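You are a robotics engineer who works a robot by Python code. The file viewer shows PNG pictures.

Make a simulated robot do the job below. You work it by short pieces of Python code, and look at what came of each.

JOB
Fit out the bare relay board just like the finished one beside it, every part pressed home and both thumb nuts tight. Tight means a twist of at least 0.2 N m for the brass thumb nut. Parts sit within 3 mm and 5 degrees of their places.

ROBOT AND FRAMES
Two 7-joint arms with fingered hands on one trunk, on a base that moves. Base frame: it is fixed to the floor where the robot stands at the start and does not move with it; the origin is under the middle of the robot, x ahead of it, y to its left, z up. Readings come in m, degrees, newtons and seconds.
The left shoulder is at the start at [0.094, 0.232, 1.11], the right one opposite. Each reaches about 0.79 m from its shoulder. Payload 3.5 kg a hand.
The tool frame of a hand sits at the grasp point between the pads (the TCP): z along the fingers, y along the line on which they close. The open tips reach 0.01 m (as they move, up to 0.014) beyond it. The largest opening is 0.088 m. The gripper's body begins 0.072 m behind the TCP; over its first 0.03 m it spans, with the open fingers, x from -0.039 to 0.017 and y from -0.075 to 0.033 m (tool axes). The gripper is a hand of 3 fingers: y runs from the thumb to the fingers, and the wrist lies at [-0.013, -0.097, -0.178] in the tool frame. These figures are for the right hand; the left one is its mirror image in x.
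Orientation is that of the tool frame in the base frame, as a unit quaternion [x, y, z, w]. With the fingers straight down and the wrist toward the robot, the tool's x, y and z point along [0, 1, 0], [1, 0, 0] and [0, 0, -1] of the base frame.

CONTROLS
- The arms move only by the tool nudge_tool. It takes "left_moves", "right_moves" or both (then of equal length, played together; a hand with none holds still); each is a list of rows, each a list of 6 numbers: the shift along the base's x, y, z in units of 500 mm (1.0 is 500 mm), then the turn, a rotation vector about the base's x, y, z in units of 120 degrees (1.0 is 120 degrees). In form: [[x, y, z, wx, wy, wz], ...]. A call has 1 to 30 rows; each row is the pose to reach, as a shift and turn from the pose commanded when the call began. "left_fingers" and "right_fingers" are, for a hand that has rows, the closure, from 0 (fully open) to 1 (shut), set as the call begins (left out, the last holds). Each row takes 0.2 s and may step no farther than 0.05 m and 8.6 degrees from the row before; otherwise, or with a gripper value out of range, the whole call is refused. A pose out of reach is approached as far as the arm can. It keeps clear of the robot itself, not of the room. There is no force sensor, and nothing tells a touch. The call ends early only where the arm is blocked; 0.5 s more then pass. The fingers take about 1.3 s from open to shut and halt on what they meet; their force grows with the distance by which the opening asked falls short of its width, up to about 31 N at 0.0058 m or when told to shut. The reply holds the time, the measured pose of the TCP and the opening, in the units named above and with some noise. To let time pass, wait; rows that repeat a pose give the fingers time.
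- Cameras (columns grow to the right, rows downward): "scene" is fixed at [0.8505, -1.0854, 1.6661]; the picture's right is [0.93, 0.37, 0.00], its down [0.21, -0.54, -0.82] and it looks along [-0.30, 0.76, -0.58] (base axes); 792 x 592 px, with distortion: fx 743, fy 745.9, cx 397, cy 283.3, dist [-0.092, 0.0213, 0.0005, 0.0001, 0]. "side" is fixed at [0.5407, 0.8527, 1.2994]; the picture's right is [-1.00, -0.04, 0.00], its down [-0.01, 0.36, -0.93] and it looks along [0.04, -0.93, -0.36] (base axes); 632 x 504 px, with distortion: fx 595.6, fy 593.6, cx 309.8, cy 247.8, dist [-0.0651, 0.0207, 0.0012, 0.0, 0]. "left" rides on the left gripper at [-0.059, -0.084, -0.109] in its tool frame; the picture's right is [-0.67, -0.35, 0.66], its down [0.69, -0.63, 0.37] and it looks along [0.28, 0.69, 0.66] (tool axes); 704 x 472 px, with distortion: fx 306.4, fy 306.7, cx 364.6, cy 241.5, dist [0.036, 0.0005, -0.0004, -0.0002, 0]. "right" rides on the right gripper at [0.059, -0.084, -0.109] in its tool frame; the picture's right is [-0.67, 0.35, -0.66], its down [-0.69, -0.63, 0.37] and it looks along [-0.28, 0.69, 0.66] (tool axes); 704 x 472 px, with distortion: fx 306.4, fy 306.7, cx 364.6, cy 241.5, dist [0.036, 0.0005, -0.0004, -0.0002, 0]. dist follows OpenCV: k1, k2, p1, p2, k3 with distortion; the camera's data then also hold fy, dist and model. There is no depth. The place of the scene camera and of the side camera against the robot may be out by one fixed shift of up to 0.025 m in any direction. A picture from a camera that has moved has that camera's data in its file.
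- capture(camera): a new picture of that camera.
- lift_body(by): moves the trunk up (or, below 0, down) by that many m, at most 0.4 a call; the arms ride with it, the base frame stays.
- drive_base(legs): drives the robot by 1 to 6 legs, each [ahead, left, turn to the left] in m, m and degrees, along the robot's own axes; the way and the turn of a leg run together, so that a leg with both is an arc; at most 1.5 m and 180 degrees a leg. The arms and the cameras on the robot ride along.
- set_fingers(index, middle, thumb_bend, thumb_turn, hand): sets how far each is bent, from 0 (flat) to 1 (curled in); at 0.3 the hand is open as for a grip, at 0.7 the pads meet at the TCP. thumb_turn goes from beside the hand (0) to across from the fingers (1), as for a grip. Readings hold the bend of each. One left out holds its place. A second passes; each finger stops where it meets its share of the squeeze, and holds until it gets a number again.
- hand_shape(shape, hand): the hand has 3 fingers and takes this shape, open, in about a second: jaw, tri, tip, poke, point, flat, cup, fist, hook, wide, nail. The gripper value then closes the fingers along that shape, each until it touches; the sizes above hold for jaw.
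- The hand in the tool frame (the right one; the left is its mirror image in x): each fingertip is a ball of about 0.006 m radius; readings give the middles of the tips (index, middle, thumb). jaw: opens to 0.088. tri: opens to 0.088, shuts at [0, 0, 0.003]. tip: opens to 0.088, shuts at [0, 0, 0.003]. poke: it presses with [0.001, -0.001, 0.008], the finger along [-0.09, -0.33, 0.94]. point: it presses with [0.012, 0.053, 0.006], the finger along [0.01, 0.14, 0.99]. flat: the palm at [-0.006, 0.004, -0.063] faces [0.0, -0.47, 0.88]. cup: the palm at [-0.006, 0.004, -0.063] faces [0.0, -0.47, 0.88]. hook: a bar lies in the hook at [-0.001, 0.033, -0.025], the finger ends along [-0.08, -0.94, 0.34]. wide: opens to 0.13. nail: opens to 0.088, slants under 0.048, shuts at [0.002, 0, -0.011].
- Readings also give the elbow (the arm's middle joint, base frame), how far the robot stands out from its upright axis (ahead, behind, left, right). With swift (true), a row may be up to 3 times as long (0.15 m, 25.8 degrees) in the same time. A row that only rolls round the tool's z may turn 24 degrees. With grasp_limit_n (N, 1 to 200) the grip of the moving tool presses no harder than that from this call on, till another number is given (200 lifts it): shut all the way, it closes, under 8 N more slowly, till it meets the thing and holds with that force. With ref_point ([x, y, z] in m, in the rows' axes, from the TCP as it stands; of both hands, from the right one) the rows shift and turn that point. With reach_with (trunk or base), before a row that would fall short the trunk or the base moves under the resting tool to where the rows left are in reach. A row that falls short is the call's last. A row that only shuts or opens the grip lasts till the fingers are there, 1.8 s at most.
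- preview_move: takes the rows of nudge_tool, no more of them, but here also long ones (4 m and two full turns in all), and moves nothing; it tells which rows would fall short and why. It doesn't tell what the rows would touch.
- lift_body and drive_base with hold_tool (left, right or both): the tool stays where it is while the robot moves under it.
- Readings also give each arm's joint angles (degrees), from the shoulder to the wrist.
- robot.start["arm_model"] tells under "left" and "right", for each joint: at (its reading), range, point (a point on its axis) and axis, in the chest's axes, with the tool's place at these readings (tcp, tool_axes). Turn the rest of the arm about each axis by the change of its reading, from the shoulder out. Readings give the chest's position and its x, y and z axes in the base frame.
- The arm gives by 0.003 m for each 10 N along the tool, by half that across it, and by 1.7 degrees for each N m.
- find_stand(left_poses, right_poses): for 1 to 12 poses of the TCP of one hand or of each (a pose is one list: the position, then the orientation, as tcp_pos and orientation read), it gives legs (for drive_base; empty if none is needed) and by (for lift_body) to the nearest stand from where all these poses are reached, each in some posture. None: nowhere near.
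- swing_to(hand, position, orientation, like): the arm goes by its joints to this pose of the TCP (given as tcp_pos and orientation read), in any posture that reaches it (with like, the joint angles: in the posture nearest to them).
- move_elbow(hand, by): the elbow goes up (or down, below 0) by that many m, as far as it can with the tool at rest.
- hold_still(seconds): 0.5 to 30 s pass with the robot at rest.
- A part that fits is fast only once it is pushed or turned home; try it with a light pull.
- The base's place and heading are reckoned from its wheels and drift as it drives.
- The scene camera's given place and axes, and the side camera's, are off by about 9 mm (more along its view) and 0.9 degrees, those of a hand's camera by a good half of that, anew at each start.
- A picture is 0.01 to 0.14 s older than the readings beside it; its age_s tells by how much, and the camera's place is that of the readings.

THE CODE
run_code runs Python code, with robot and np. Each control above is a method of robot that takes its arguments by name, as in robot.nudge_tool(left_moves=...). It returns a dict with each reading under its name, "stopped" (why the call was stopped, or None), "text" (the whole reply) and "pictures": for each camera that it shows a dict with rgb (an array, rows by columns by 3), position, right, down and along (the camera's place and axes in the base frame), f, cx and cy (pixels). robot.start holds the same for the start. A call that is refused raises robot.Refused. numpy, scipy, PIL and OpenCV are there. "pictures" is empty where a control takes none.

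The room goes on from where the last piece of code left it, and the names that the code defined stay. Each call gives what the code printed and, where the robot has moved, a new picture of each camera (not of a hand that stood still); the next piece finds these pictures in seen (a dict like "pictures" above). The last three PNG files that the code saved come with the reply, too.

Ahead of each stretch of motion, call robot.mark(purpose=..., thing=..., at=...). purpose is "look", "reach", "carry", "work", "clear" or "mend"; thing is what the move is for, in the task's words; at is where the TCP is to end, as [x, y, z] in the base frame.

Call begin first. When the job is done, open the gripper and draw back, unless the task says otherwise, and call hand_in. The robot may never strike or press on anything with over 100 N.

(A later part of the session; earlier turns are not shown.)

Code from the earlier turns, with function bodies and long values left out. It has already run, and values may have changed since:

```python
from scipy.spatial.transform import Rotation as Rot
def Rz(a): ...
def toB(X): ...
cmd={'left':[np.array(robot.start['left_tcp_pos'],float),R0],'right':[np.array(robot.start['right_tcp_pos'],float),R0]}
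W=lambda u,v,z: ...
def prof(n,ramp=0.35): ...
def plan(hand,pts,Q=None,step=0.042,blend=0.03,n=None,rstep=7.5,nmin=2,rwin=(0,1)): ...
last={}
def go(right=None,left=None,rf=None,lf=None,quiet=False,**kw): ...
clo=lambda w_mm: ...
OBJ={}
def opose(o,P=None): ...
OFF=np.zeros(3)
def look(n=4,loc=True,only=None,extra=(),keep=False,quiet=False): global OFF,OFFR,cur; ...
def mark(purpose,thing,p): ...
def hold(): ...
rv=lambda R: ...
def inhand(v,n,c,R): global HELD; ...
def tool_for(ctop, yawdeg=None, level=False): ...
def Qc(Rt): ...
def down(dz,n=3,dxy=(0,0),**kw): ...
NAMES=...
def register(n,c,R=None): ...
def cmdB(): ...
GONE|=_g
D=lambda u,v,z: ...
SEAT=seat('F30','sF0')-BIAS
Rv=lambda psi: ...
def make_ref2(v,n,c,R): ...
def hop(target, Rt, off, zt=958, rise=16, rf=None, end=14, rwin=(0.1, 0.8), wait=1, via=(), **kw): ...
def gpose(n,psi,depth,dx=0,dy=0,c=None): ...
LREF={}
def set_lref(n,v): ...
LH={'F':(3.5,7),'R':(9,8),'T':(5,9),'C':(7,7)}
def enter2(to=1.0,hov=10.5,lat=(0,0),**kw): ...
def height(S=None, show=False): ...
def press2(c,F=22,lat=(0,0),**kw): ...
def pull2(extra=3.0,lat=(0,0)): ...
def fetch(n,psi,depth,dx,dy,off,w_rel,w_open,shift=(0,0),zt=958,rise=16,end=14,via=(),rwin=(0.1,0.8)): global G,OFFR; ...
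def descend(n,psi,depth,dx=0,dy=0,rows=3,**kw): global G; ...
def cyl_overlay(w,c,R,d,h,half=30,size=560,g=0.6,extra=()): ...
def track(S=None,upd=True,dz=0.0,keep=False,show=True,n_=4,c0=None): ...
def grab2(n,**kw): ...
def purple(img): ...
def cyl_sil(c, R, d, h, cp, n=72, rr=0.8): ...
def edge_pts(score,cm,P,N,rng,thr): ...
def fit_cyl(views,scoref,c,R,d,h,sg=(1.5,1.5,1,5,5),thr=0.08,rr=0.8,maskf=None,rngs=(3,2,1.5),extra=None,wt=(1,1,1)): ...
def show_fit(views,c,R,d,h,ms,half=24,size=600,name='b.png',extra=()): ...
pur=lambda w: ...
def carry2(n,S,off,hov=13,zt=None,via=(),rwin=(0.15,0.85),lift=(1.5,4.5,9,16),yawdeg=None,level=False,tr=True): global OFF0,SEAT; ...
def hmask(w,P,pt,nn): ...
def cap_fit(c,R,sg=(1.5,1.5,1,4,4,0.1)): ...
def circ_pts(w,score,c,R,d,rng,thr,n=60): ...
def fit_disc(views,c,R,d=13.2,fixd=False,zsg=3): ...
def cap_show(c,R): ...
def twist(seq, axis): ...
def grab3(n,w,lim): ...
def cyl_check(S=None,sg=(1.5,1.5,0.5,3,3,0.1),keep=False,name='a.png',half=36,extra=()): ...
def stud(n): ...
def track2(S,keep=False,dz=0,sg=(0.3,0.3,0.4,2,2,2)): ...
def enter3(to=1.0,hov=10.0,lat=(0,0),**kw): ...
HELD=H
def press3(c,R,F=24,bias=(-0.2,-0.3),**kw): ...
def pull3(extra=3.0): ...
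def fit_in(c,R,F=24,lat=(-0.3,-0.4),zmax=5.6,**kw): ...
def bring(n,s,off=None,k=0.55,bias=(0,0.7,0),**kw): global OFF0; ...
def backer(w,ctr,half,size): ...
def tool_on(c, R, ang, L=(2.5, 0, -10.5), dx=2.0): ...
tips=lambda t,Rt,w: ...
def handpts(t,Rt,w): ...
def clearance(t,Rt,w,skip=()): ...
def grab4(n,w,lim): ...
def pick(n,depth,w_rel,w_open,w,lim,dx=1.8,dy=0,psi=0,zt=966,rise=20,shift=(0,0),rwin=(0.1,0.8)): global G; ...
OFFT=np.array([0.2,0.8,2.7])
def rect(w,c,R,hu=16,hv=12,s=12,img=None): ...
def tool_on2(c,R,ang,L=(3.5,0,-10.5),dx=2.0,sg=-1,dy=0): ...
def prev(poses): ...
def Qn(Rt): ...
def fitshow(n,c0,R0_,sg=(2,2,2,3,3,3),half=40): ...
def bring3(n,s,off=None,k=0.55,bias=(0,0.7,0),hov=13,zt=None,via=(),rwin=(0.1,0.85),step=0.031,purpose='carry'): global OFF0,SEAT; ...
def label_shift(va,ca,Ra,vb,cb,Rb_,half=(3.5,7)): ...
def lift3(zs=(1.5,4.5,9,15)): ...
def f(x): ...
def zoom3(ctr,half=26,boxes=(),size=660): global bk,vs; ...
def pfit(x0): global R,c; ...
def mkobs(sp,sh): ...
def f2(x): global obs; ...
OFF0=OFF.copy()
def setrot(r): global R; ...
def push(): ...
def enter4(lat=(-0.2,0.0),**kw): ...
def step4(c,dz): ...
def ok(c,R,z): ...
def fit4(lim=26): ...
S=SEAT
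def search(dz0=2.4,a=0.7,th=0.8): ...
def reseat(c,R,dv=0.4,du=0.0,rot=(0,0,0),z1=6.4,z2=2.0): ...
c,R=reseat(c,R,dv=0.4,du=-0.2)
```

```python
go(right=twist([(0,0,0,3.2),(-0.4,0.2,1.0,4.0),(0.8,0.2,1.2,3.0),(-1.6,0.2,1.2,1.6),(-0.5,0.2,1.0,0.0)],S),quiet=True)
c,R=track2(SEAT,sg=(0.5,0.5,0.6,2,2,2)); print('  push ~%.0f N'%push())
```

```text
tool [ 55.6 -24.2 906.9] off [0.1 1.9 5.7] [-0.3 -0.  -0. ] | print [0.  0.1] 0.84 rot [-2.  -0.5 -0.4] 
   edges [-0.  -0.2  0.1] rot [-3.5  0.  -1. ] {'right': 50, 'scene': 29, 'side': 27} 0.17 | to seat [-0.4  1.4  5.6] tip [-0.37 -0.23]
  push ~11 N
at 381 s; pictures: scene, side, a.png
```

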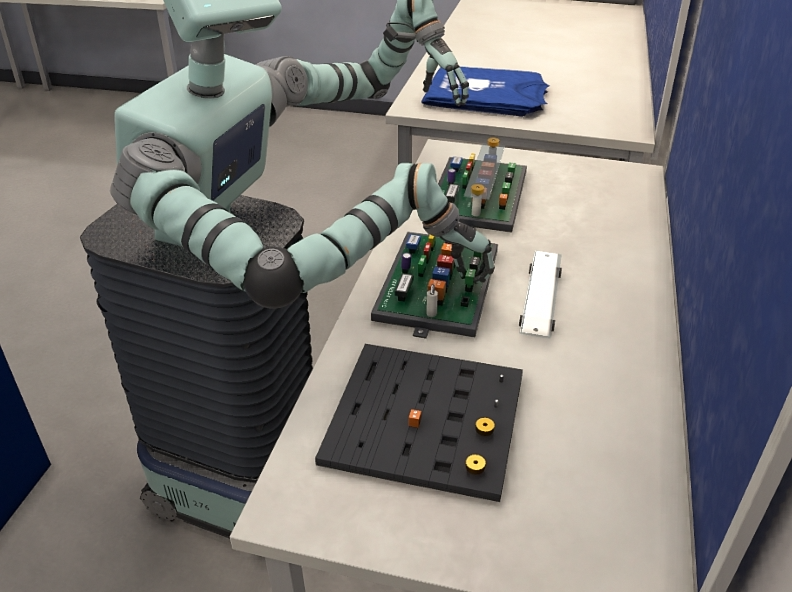

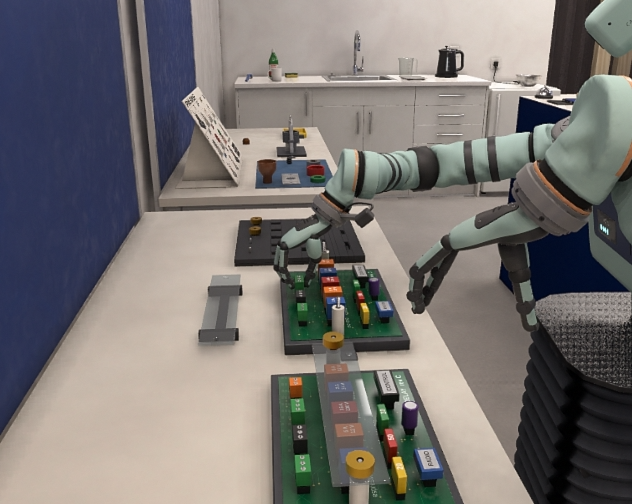

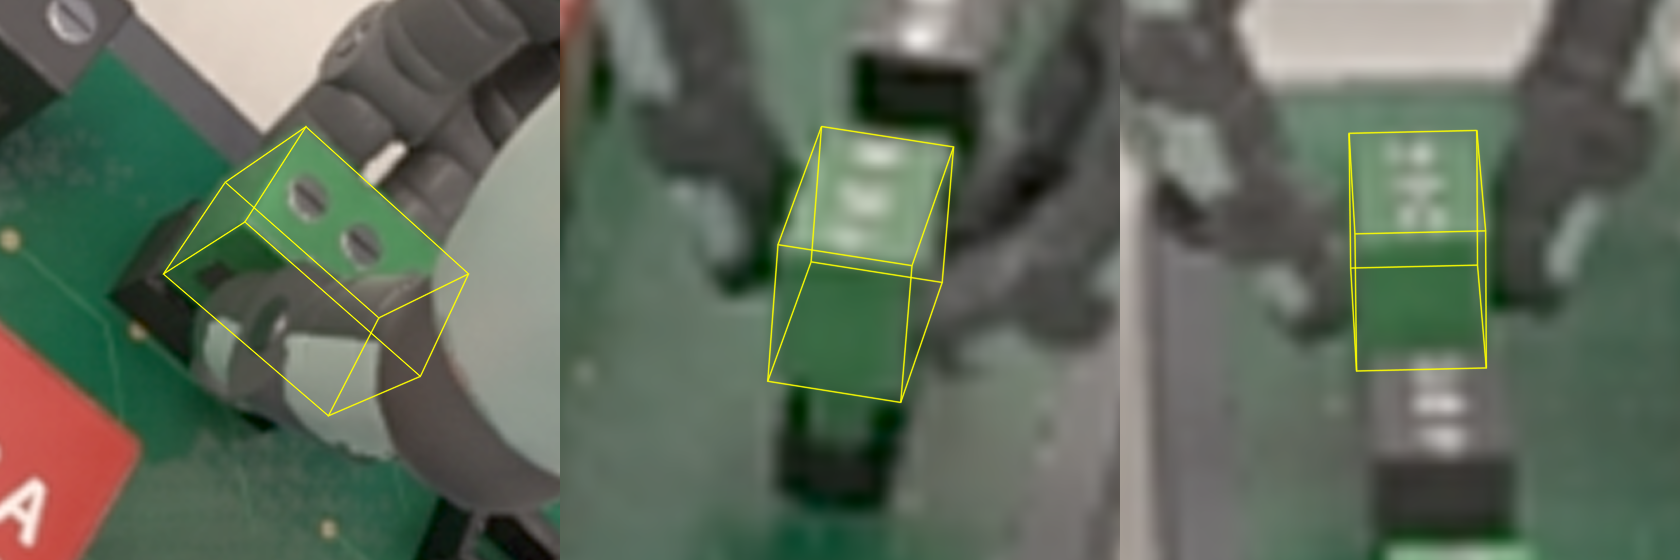

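```python
def partrows(seq,tip=(-0.4,-0.15),L=25.7,yw=None):
    # seq: (roll about u, yaw, height of the middle over its seat, push in N)
    out=[]
    for ro,ya,z,F in seq:
        Rd=Rot.from_rotvec(np.radians([ro,0.3,ya])).as_matrix(); cd=SEAT+[tip[0],tip[1],z-L]+Rd[:,2]*L
        Rt=Rd@HELD['R'].T; out.append((W(*(cd-Rt@HELD['c']-OFF0-[0,0,F*0.3])),Qc(Rt)))
    return out
ps=partrows([(-5.3,-0.6,5.2,12),(-7,-0.6,4.8,12),(-6,-0.4,4.9,7),(-3.5,-0.4,5.1,5),(-1,-0.6,5.2,5),(0.8,-0.6,5.2,5),(0.3,-0.6,5.0,9)])
print([(toB(p_)[0]*1000-cmdB()).round(1).tolist() for p_,_ in ps]); go(right=ps,quiet=True)
c,R=track2(SEAT,sg=(0.5,0.5,0.6,2,2,2)); print('  push ~%.0f N'%push())
```

```text
[[-0.2, 0.7, -0.8], [-0.2, 1.2, -1.4], [-0.2, 0.9, 0.3], [-0.2, 0.1, 1.3], [-0.2, -0.8, 1.5], [-0.2, -1.4, 1.6], [-0.2, -1.2, 0.1]]
  tool [ 55.4 -26.  907. ] off [0.1 1.3 5.7] [ 0. -0.  0.] | print [-0.2  0.8] 0.86 rot [ 0.7  0.3 -0.6] 
   edges [ 0.  -0.4  0.1] rot [ 0.5 -0.3  0.6] {'right': 48, 'scene': 25, 'side': 30} 0.12 | to seat [-0.6 -0.5  5.6] tip [-0.5  -0.27]
  push ~11 N
at 383 s; pictures: scene, right, side, a.png
```

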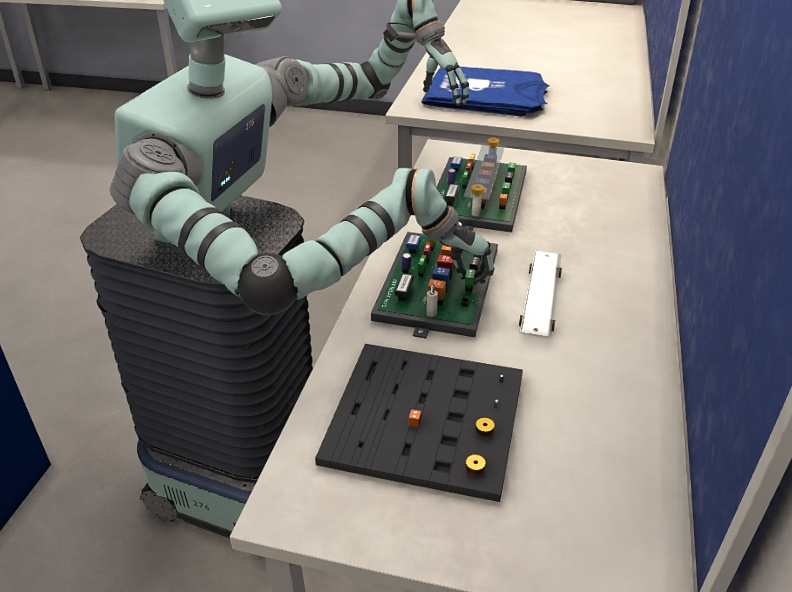

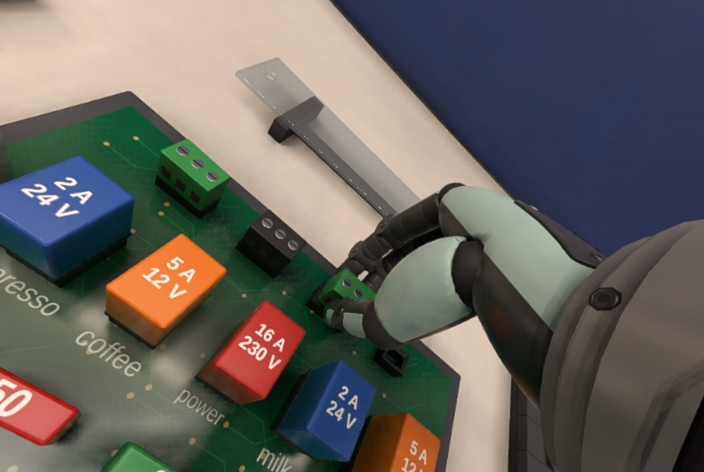

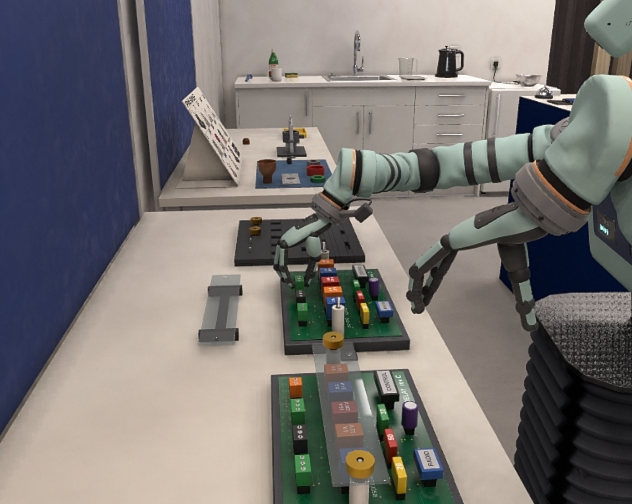

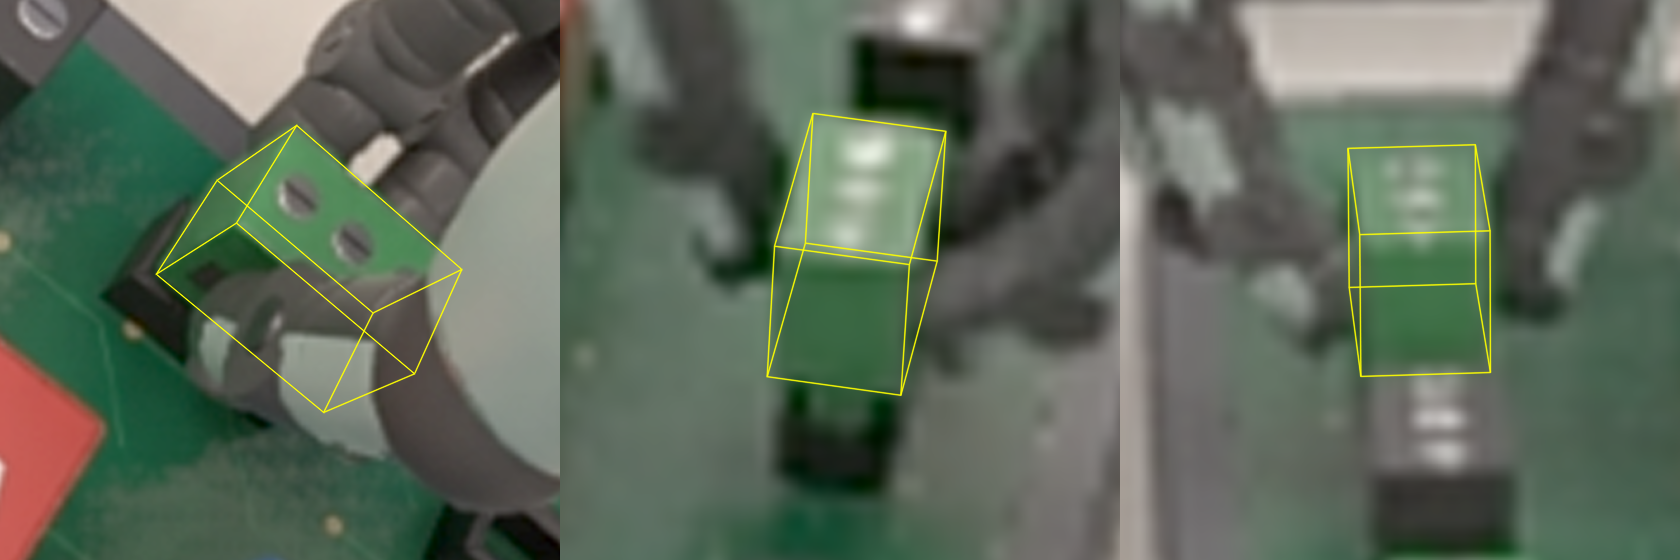

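```python
c,R=step4(c,4.5)
if ok(c,R,2.5):
    c,R=step4(c,max(c[2]-SEAT[2],0)+(21-push())*0.36)
    if ok(c,R,0.9): c,R=pull3()
```

```text
tool [ 55.5 -25.5 905.2] off [-0.2  1.4  8.4] [ 0.1 -0.2  0. ] | print [0.  0.5] 0.81 rot [ 0.5 -0.5  0.5] 
   edges [ 0.  -0.3  0.1] rot [-0.7 -0.4  0.6] {'right': 48, 'scene': 27, 'side': 26} 0.13 | to seat [-0.6  0.1  4.4] tip [-0.42 -0.19]
  push ~20 N [-0.7 -0.6 -7.3]
at 384 s; pictures: scene, side, a.png
```

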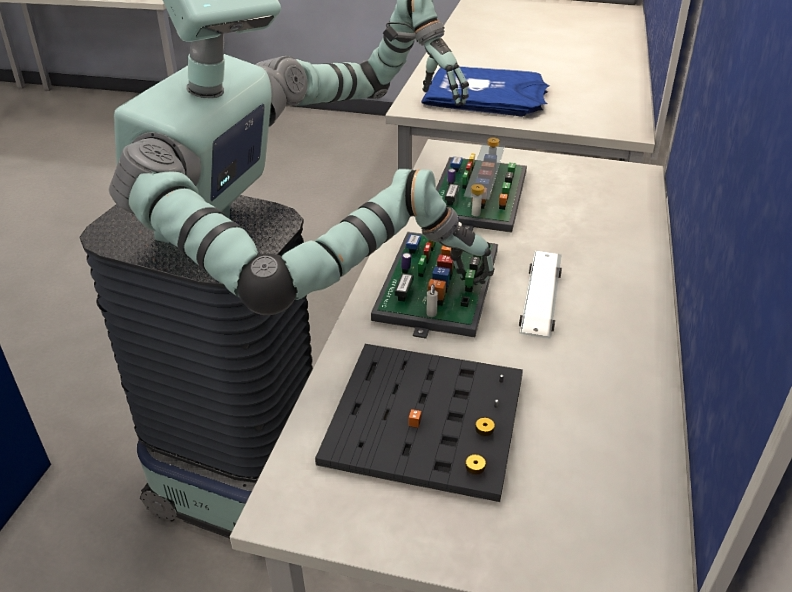

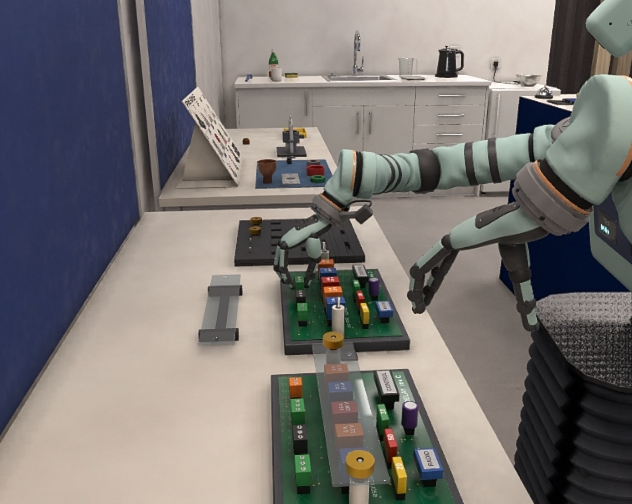

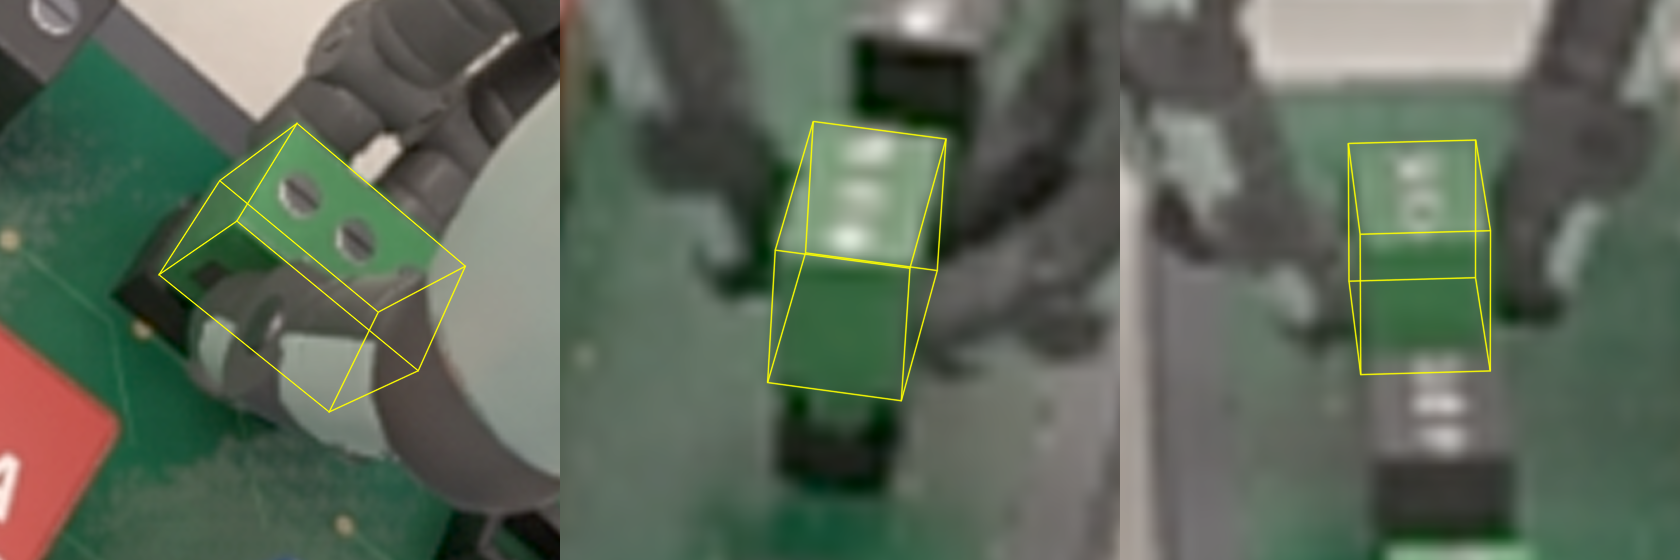

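```python
down(2.6,3,dxy=(0.1,0),quiet=True,grasp_limit_n=40)
c,R=track2(SEAT,dz=0.5,sg=(0.5,0.5,1.0,2,2,2)); print('  push ~%.0f N'%push(),HELD['c'].round(1),last['right_grip_width'])
```

```text
tool [ 55.7 -25.6 901.3] off [-0.1  1.4  7.1] [ 0.  -0.2 -0. ] | print [-0.2  0.7] 0.82 rot [-0.8 -0.4  0.5] 
   edges [ 0.2 -0.5 -0.5] rot [-1.2  0.3 -0.2] {'right': 45, 'scene': 29, 'side': 24} 0.12 | to seat [-0.4  0.2  0.6] tip [-0.51 -0.33]
  push ~16 N [-0.5 -0.6 -7.2] 0.011
at 385 s; pictures: scene, right, side, a.png
```

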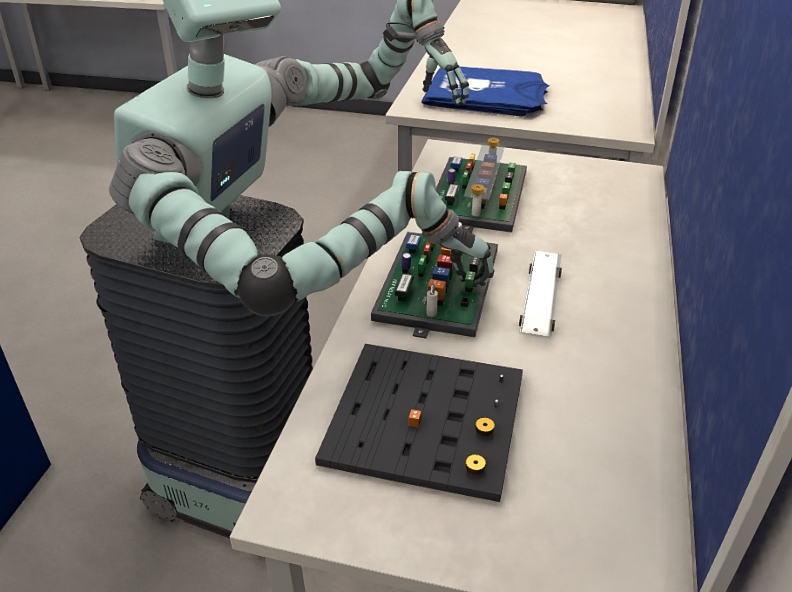

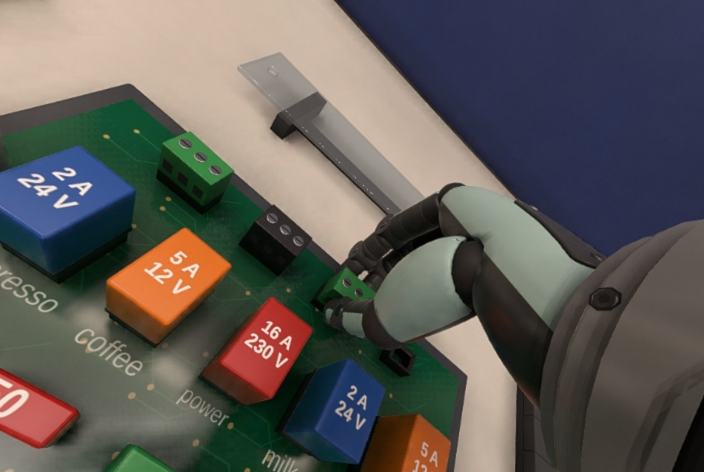

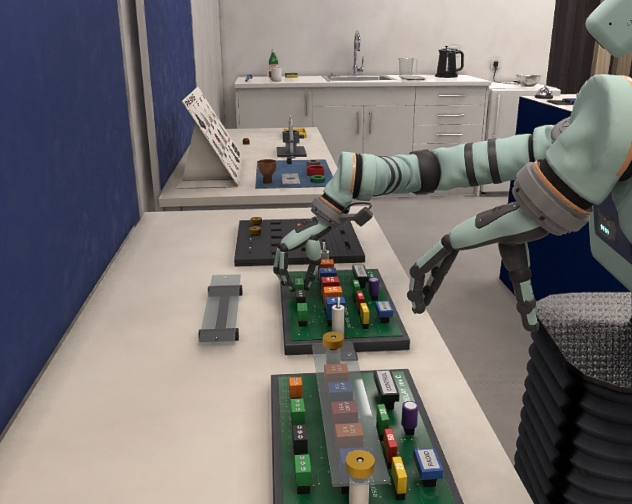

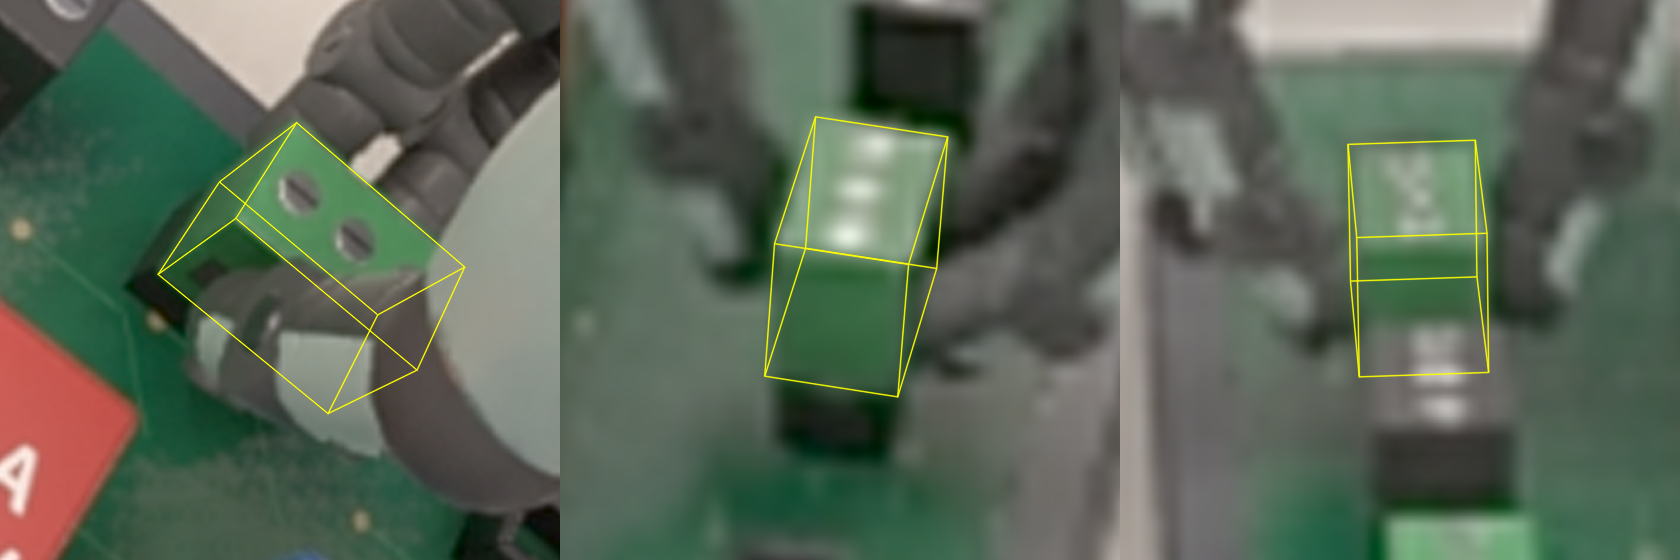

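```python
c,R=step4(c,2.8)
if ok(c,R,0.9): c,R=pull3()
```

```text
tool [ 55.8 -25.4 900.8] off [-0.1  1.7  9.4] [ 0.  -0.2  0. ] | print [0.1 0.1] 0.84 rot [-1.2  0.2 -0.2] 
   edges [-0.1 -0.2 -0. ] rot [-1.4  0.4 -0.4] {'right': 39, 'scene': 28, 'side': 23} 0.12 | to seat [-0.3  0.2  0.5] tip [-0.48 -0.4 ]
  push ~23 N [-0.7 -0.5 -7.7]
  tool [ 55.6 -25.4 902.5] off [-0.1  1.8  1.1] [-0.1  0.1  0.1] | print [ 0.5 -0.2] 0.85 rot [-1.4  0.7 -0.4] 
   edges [-0.2 -0.1  0.1] rot [-1.   0.7 -1. ] {'right': 43, 'scene': 31, 'side': 23} 0.12 | to seat [-0.2  0.1  0.4] tip [-0.52 -0.34]
  pull ~4 N, part rose -0.1
at 387 s; pictures: scene, side, a.png
```

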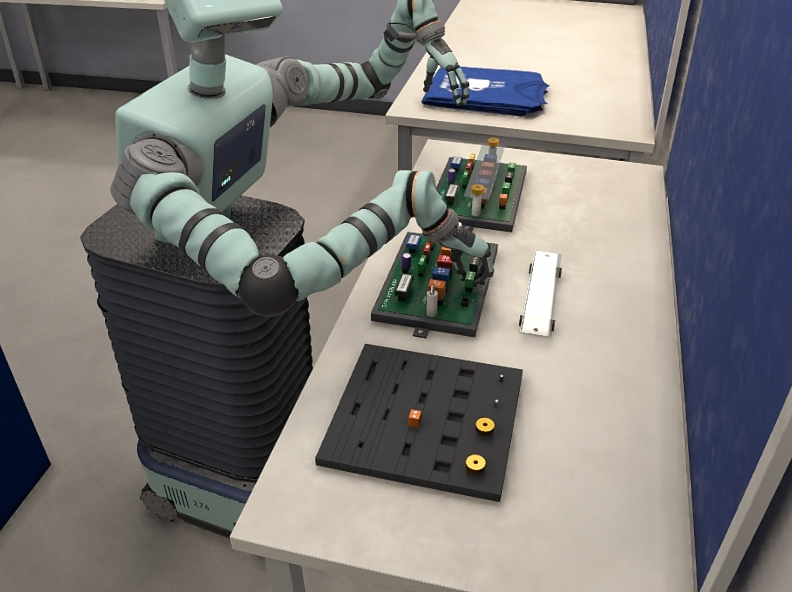

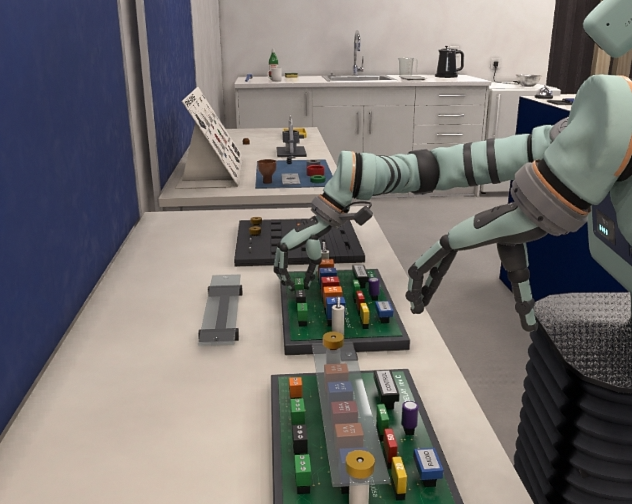

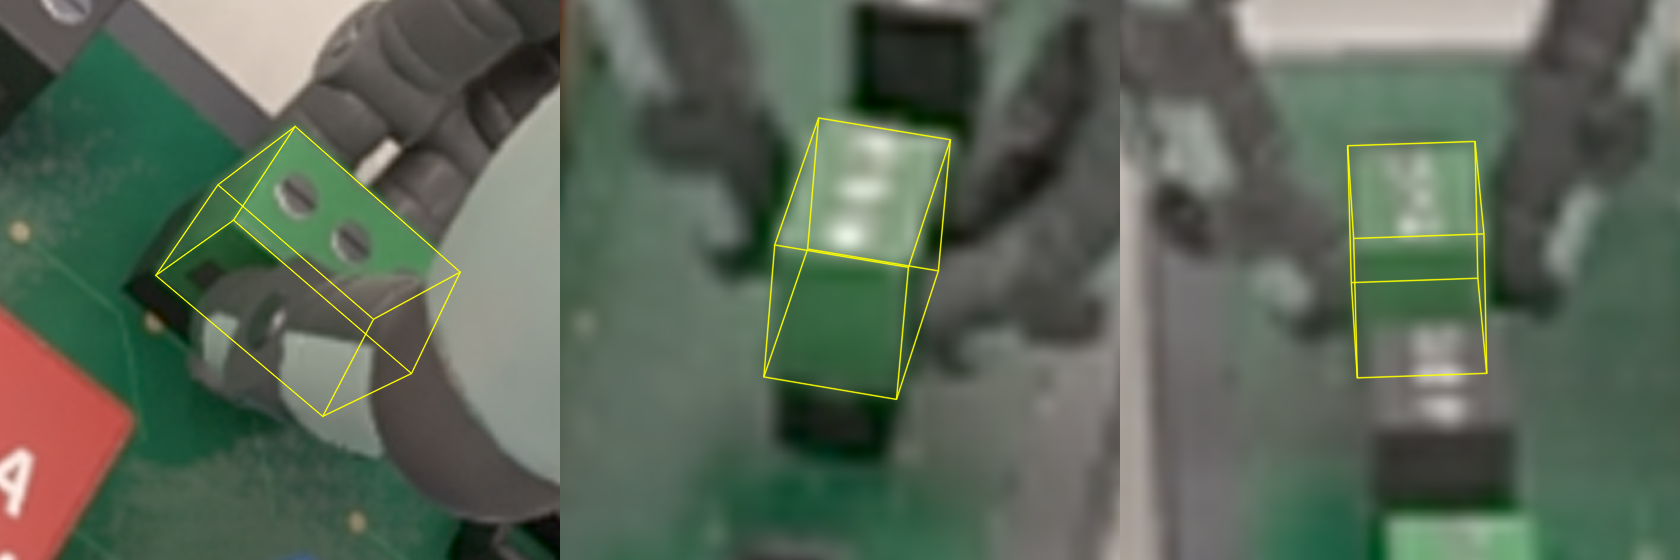

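```python
register('Tg2',c)
OFFR=np.array([0.,0.,-0.1])
G,Rt=gpose('To',0,8.0,2.0,0); ps=hop(G,Rt,OFFT,zt=945,rise=18,end=12)
mark('clear',NAMES['Tg2'],cur['t']+[0,0,18]); go(right=ps[:3],rf=clo(21),quiet=True)
mark('reach',NAMES['To'],G); go(right=ps[3:],rf=clo(25),quiet=True)
c0,R0_=opose(OBJ['To'])[:2]
c,R=fitshow('To',c0,R0_,sg=(1.5,1.5,0.5,2,2,2),half=25); print(rv(R).round(1))
```

```text
tool [  33.9 -362.   900.4] off [-0.3  0.8  2.4] [ 0.1 -0.2  0.2] | c [  33.8 -364.2  894. ] moved [-0.6 -0.2  0.3] [ 0.  -0.6  0. ] {'right': 100, 'scene': 42, 'side': 18} 0.12
[-0.  -0.6  0.3]
at 393 s; pictures: scene, right, side, a.png
```

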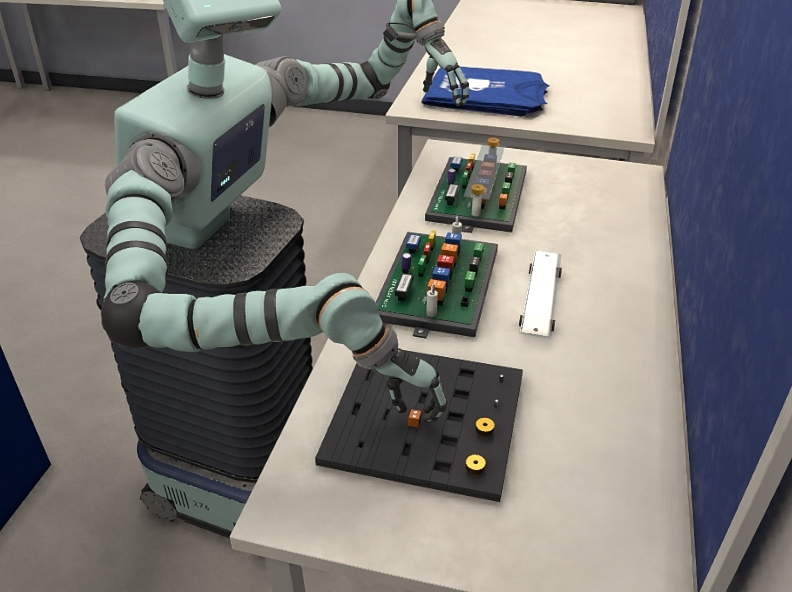

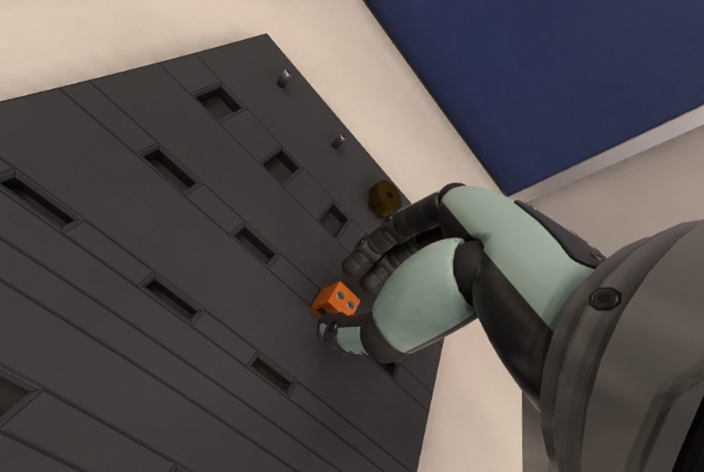

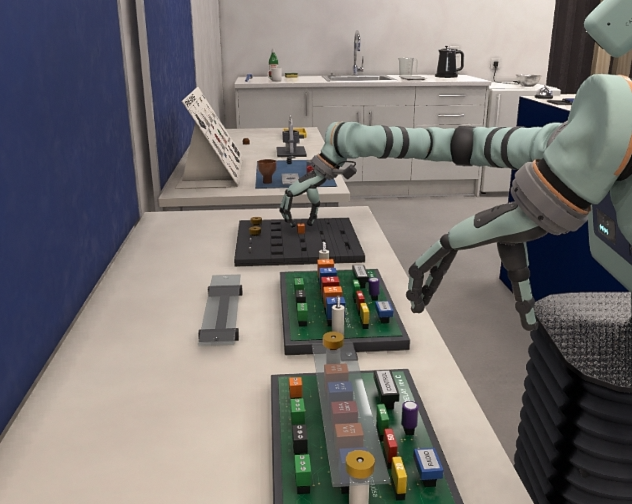

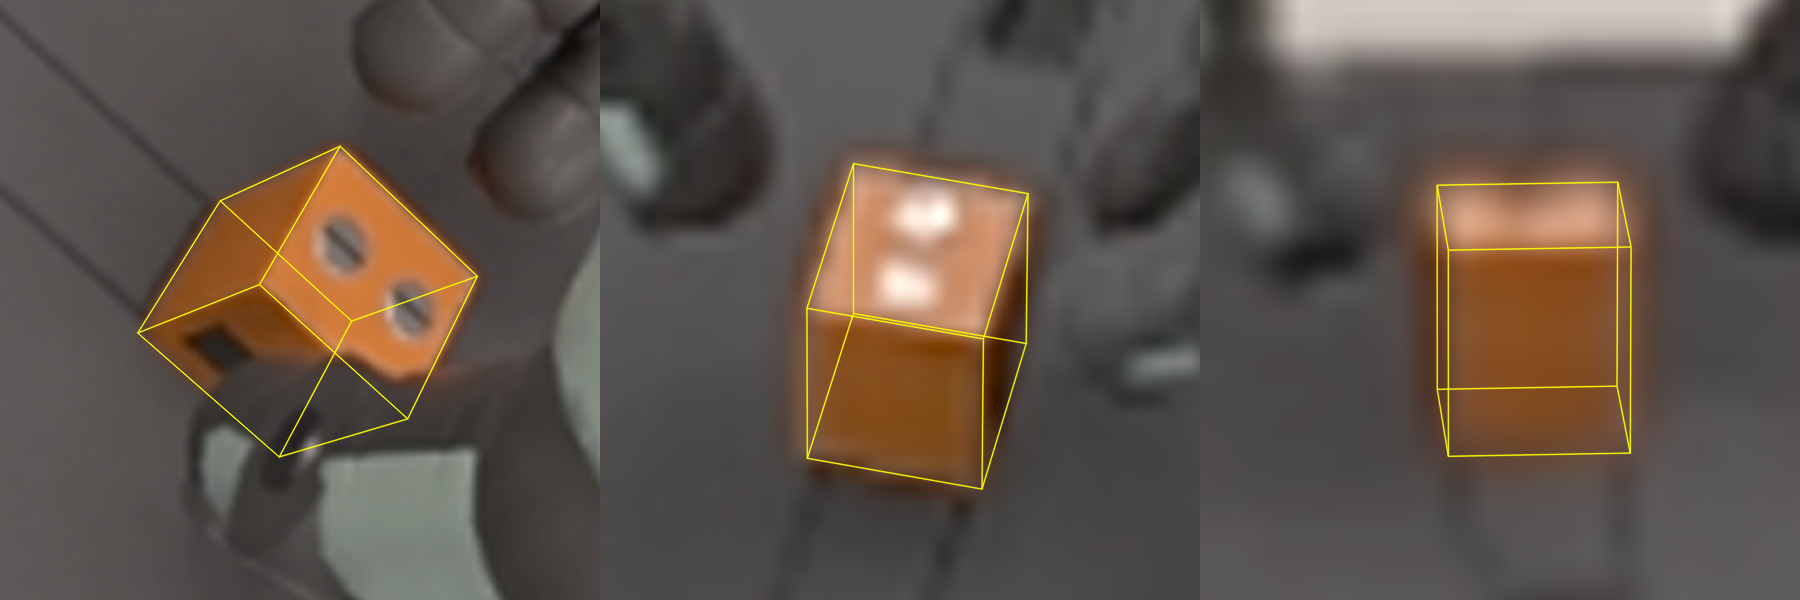

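```python
cT,RT=c.copy(),Rz(np.radians(0.35)); Rg=Rv(0.35); G=cT+Rg@np.array([1.9,0.5,8.0-3.0])
p=cmdB(); g=G-OFF-[0,0,0.2]
go(right=[(W(*np.r_[p[:2]+(g-p)[:2]*min(1,0.4+f*1.2),p[2]+(g-p)[2]*f]),Qc(Rg)) for f in prof(3,0.25)],quiet=True)
v=look(quiet=True); e=G-v['t']; print('miss',(-e).round(2))
if abs(e[1])>0.45: go(right=[(cmd['right'][0]+D(0,e[1],0),cmd['right'][1])],quiet=True); v=look(quiet=True); print('miss',(v['t']-G).round(2))
assert abs((v['t']-G)[1])<0.7
LREF['To']=(v,cT.copy(),RT.copy()); inhand(v,'To',cT,RT); LH['T']=(4,4,0.5,3.7)
go(right=hold(),rf=clo(8.5),grasp_limit_n=14); GONE.add('To'); print(np.round(np.array(last['right_fingertips'])*1000,1).tolist())
track(cT,c0=(cT,RT),show=False); c,R=track2(cT,sg=(0.6,0.6,0.4,2,2,2)); print(HELD['c'].round(1))
```

```text
miss [0.88 0.67 0.61]
miss [ 0.97  0.29 -0.11]
t=395.4 stop None cmdB [  34.6 -363.7  886.4] err [0.4 0.7 1.5] rot [ 0.14  0.3  -0.06] w 0.0133
[[4.6, 9.3, 2.7], [-8.8, 11.3, 2.5], [0.1, -10.9, 1.4]]
  tool [  35.1 -362.3  889. ] off [0.5 1.5 2.5] [ 0.1  0.2 -0.2] | print [ 0.4 -0.2] 0.95 rot [-0.   0.   0.3] | to seat [ 0.4 -0.2  0. ]
  tool [  35.1 -362.3  889. ] off [0.5 1.5 2.5] [ 0.1  0.2 -0.2] | print [0. 0.] 0.95 rot [-0.  -0.   0.3] 
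   edges [0.  0.3 0.1] rot [-0.1  1.3  0.4] {'right': 19, 'scene': 24, 'side': 11} 0.09 | to seat [0.4 0.1 0.1] tip [-0.17  0.03]
[-1.8 -0.9 -5.1]
at 395 s; pictures: scene, right, side, a.png
```

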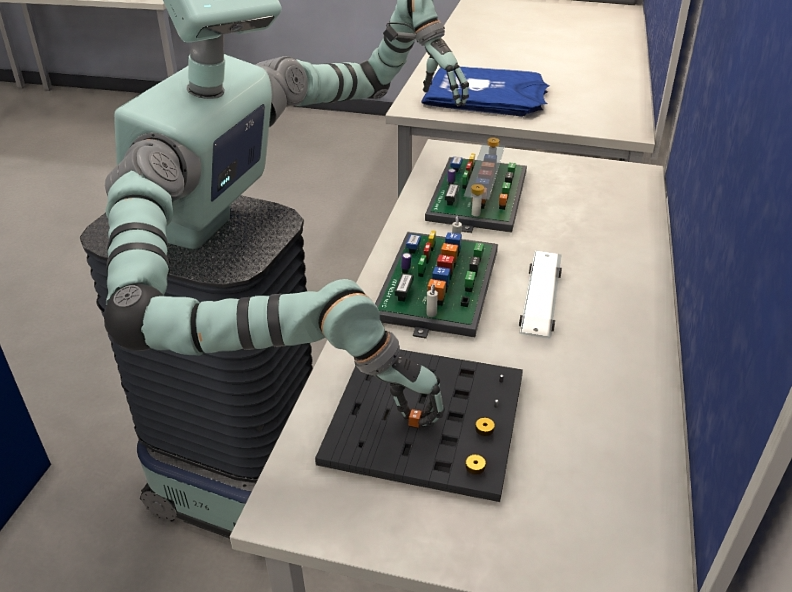

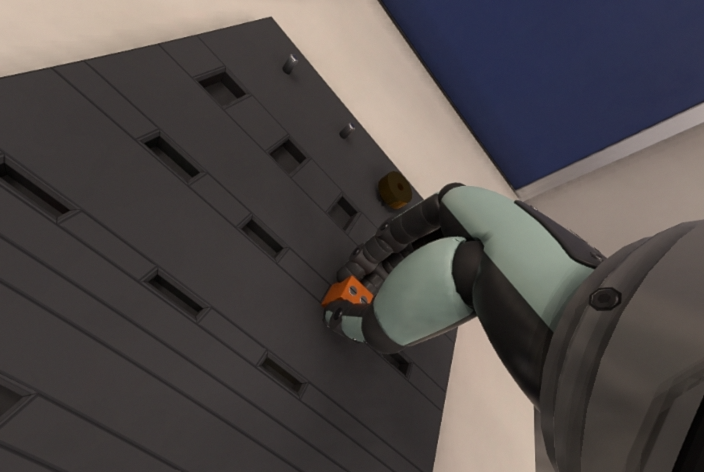

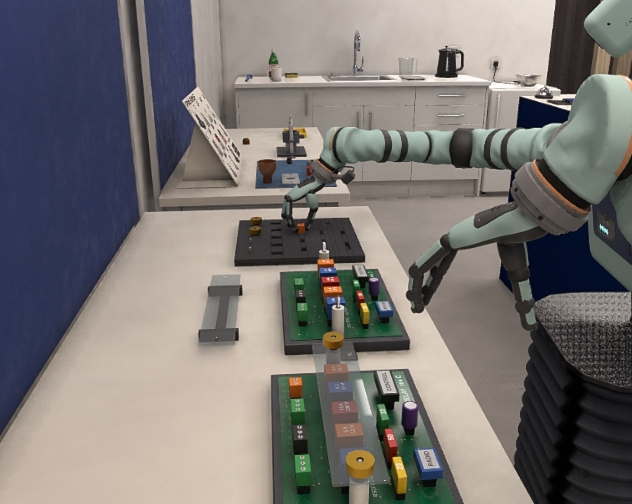

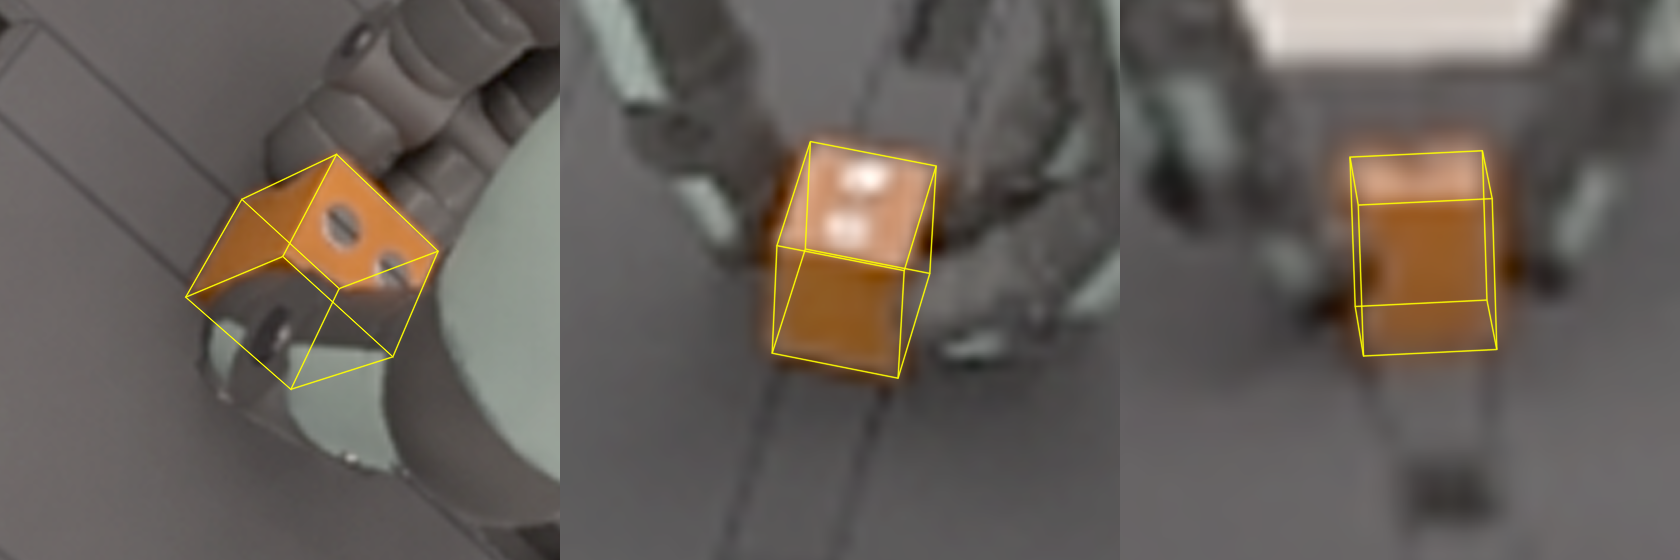

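```python
c,R=lift3(); c,R=track2(cT,sg=(0.6,0.6,0.6,3,3,3)); print(HELD['c'].round(1))
```

```text
tool [  34.4 -362.3  904.6] off [-0.2  1.5  3.2] [ 0.1  0.2 -0.1] | print [-0.7 -0.1] 0.95 rot [-0.2  1.3  0.4] | to seat [-1.4 -0.1 15.7]
  in hand [-1.9 -1.6 -5.2] 0.0122 [[5.9, 9.5, 3.2], [-8.8, 11.3, 2.5], [0.1, -10.9, 1.4]]
  tool [  34.4 -362.3  904.6] off [-0.2  1.4  3.2] [ 0.1  0.2 -0.1] | print [0. 0.] 0.95 rot [-0.2  1.3  0.4] 
   edges [-0.   0.4 -0.2] rot [-0.   2.  -0.1] {'right': 24, 'scene': 24, 'side': 11} 0.23 | to seat [-1.   0.3 15.6] tip [-1.91  0.32]
[-1.6 -1.6 -5. ]
at 397 s; pictures: scene, right, side, a.png
```

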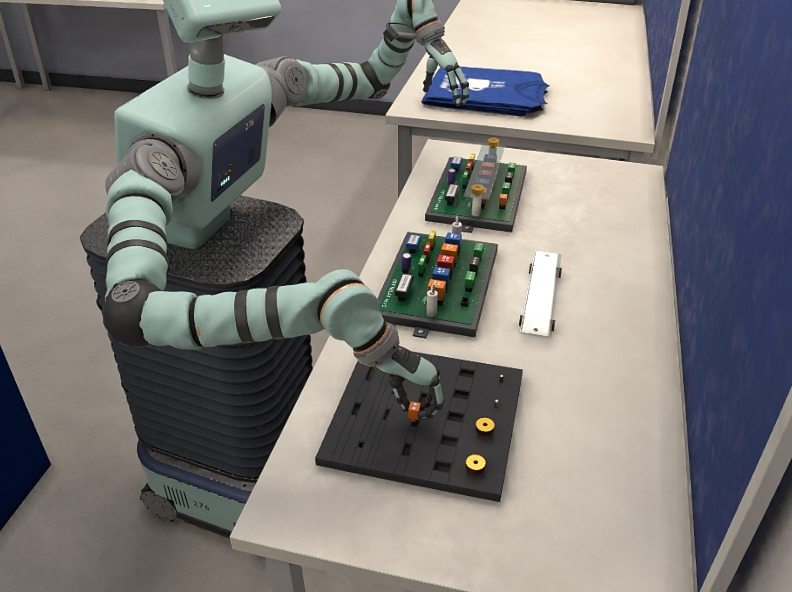

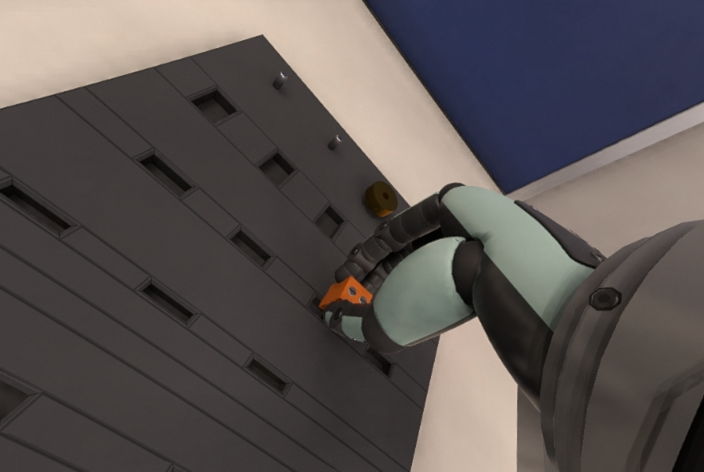

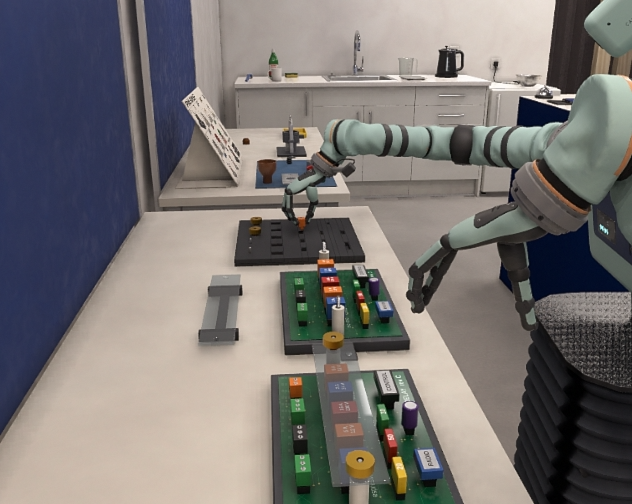

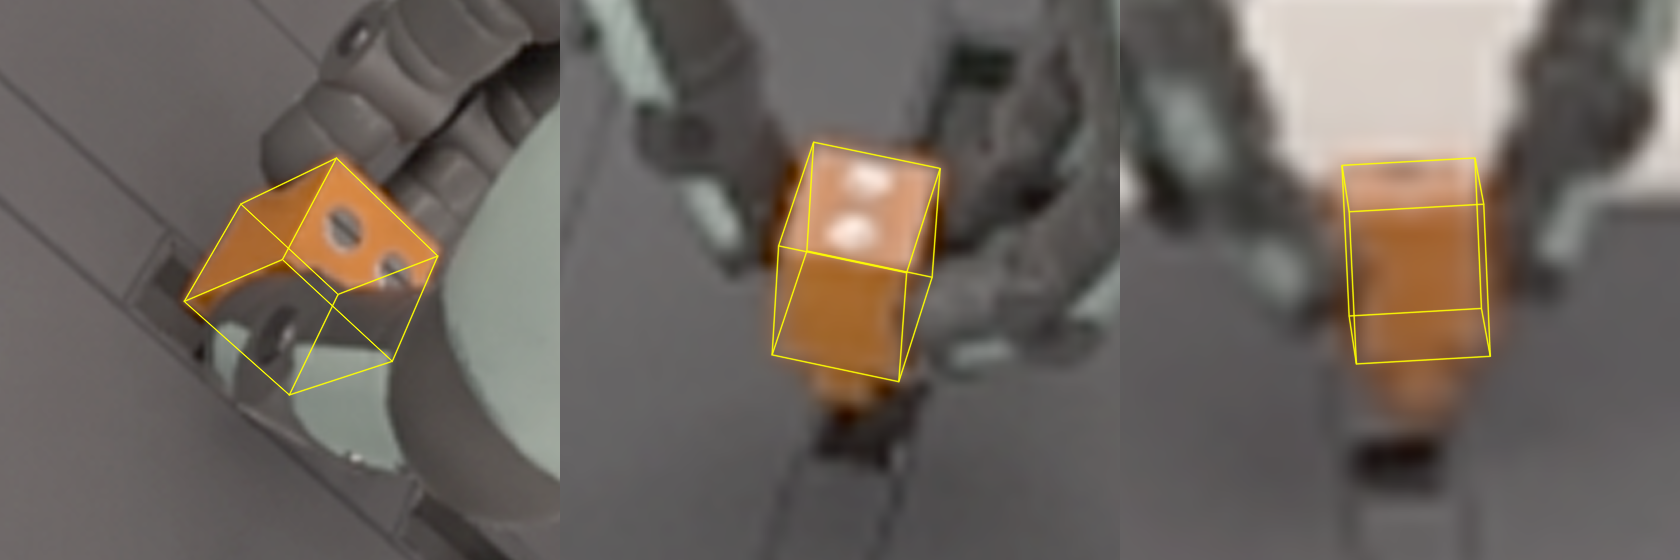

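```python
setrot([0,1.2,0.3]); c,R=bring3('To','sT0',zt=930,via=[(58,-190,930)],hov=14,step=0.04,k=0.6,bias=(0,-0.6,0)); print(HELD['c'].round(1))
```

```text
rows 11
  tool [ 57.3 -73.5 916.8] off [0.1 1.3 3.3] [ 0.1  0.2 -0.1] | print [-0.2 -3. ] 0.52 rot [-0.   0.8  0.2] 
   edges [ 0.   0.  -1.3] rot [-0.2  0.7  0.1] {'right': 1, 'scene': 16, 'side': 14} 0.17 | to seat [-0.2 -2.9 12.8] tip [-0.55 -2.98]
   used rot [-0.1  0.4  0.2] w 0.0077 [[5.6, 10.3, 3.6], [-8.0, 9.9, 3.2], [0.0, -10.8, 2.6]]
[-4.6 -1.8 -3.7]
at 400 s; pictures: scene, right, side, a.png
```

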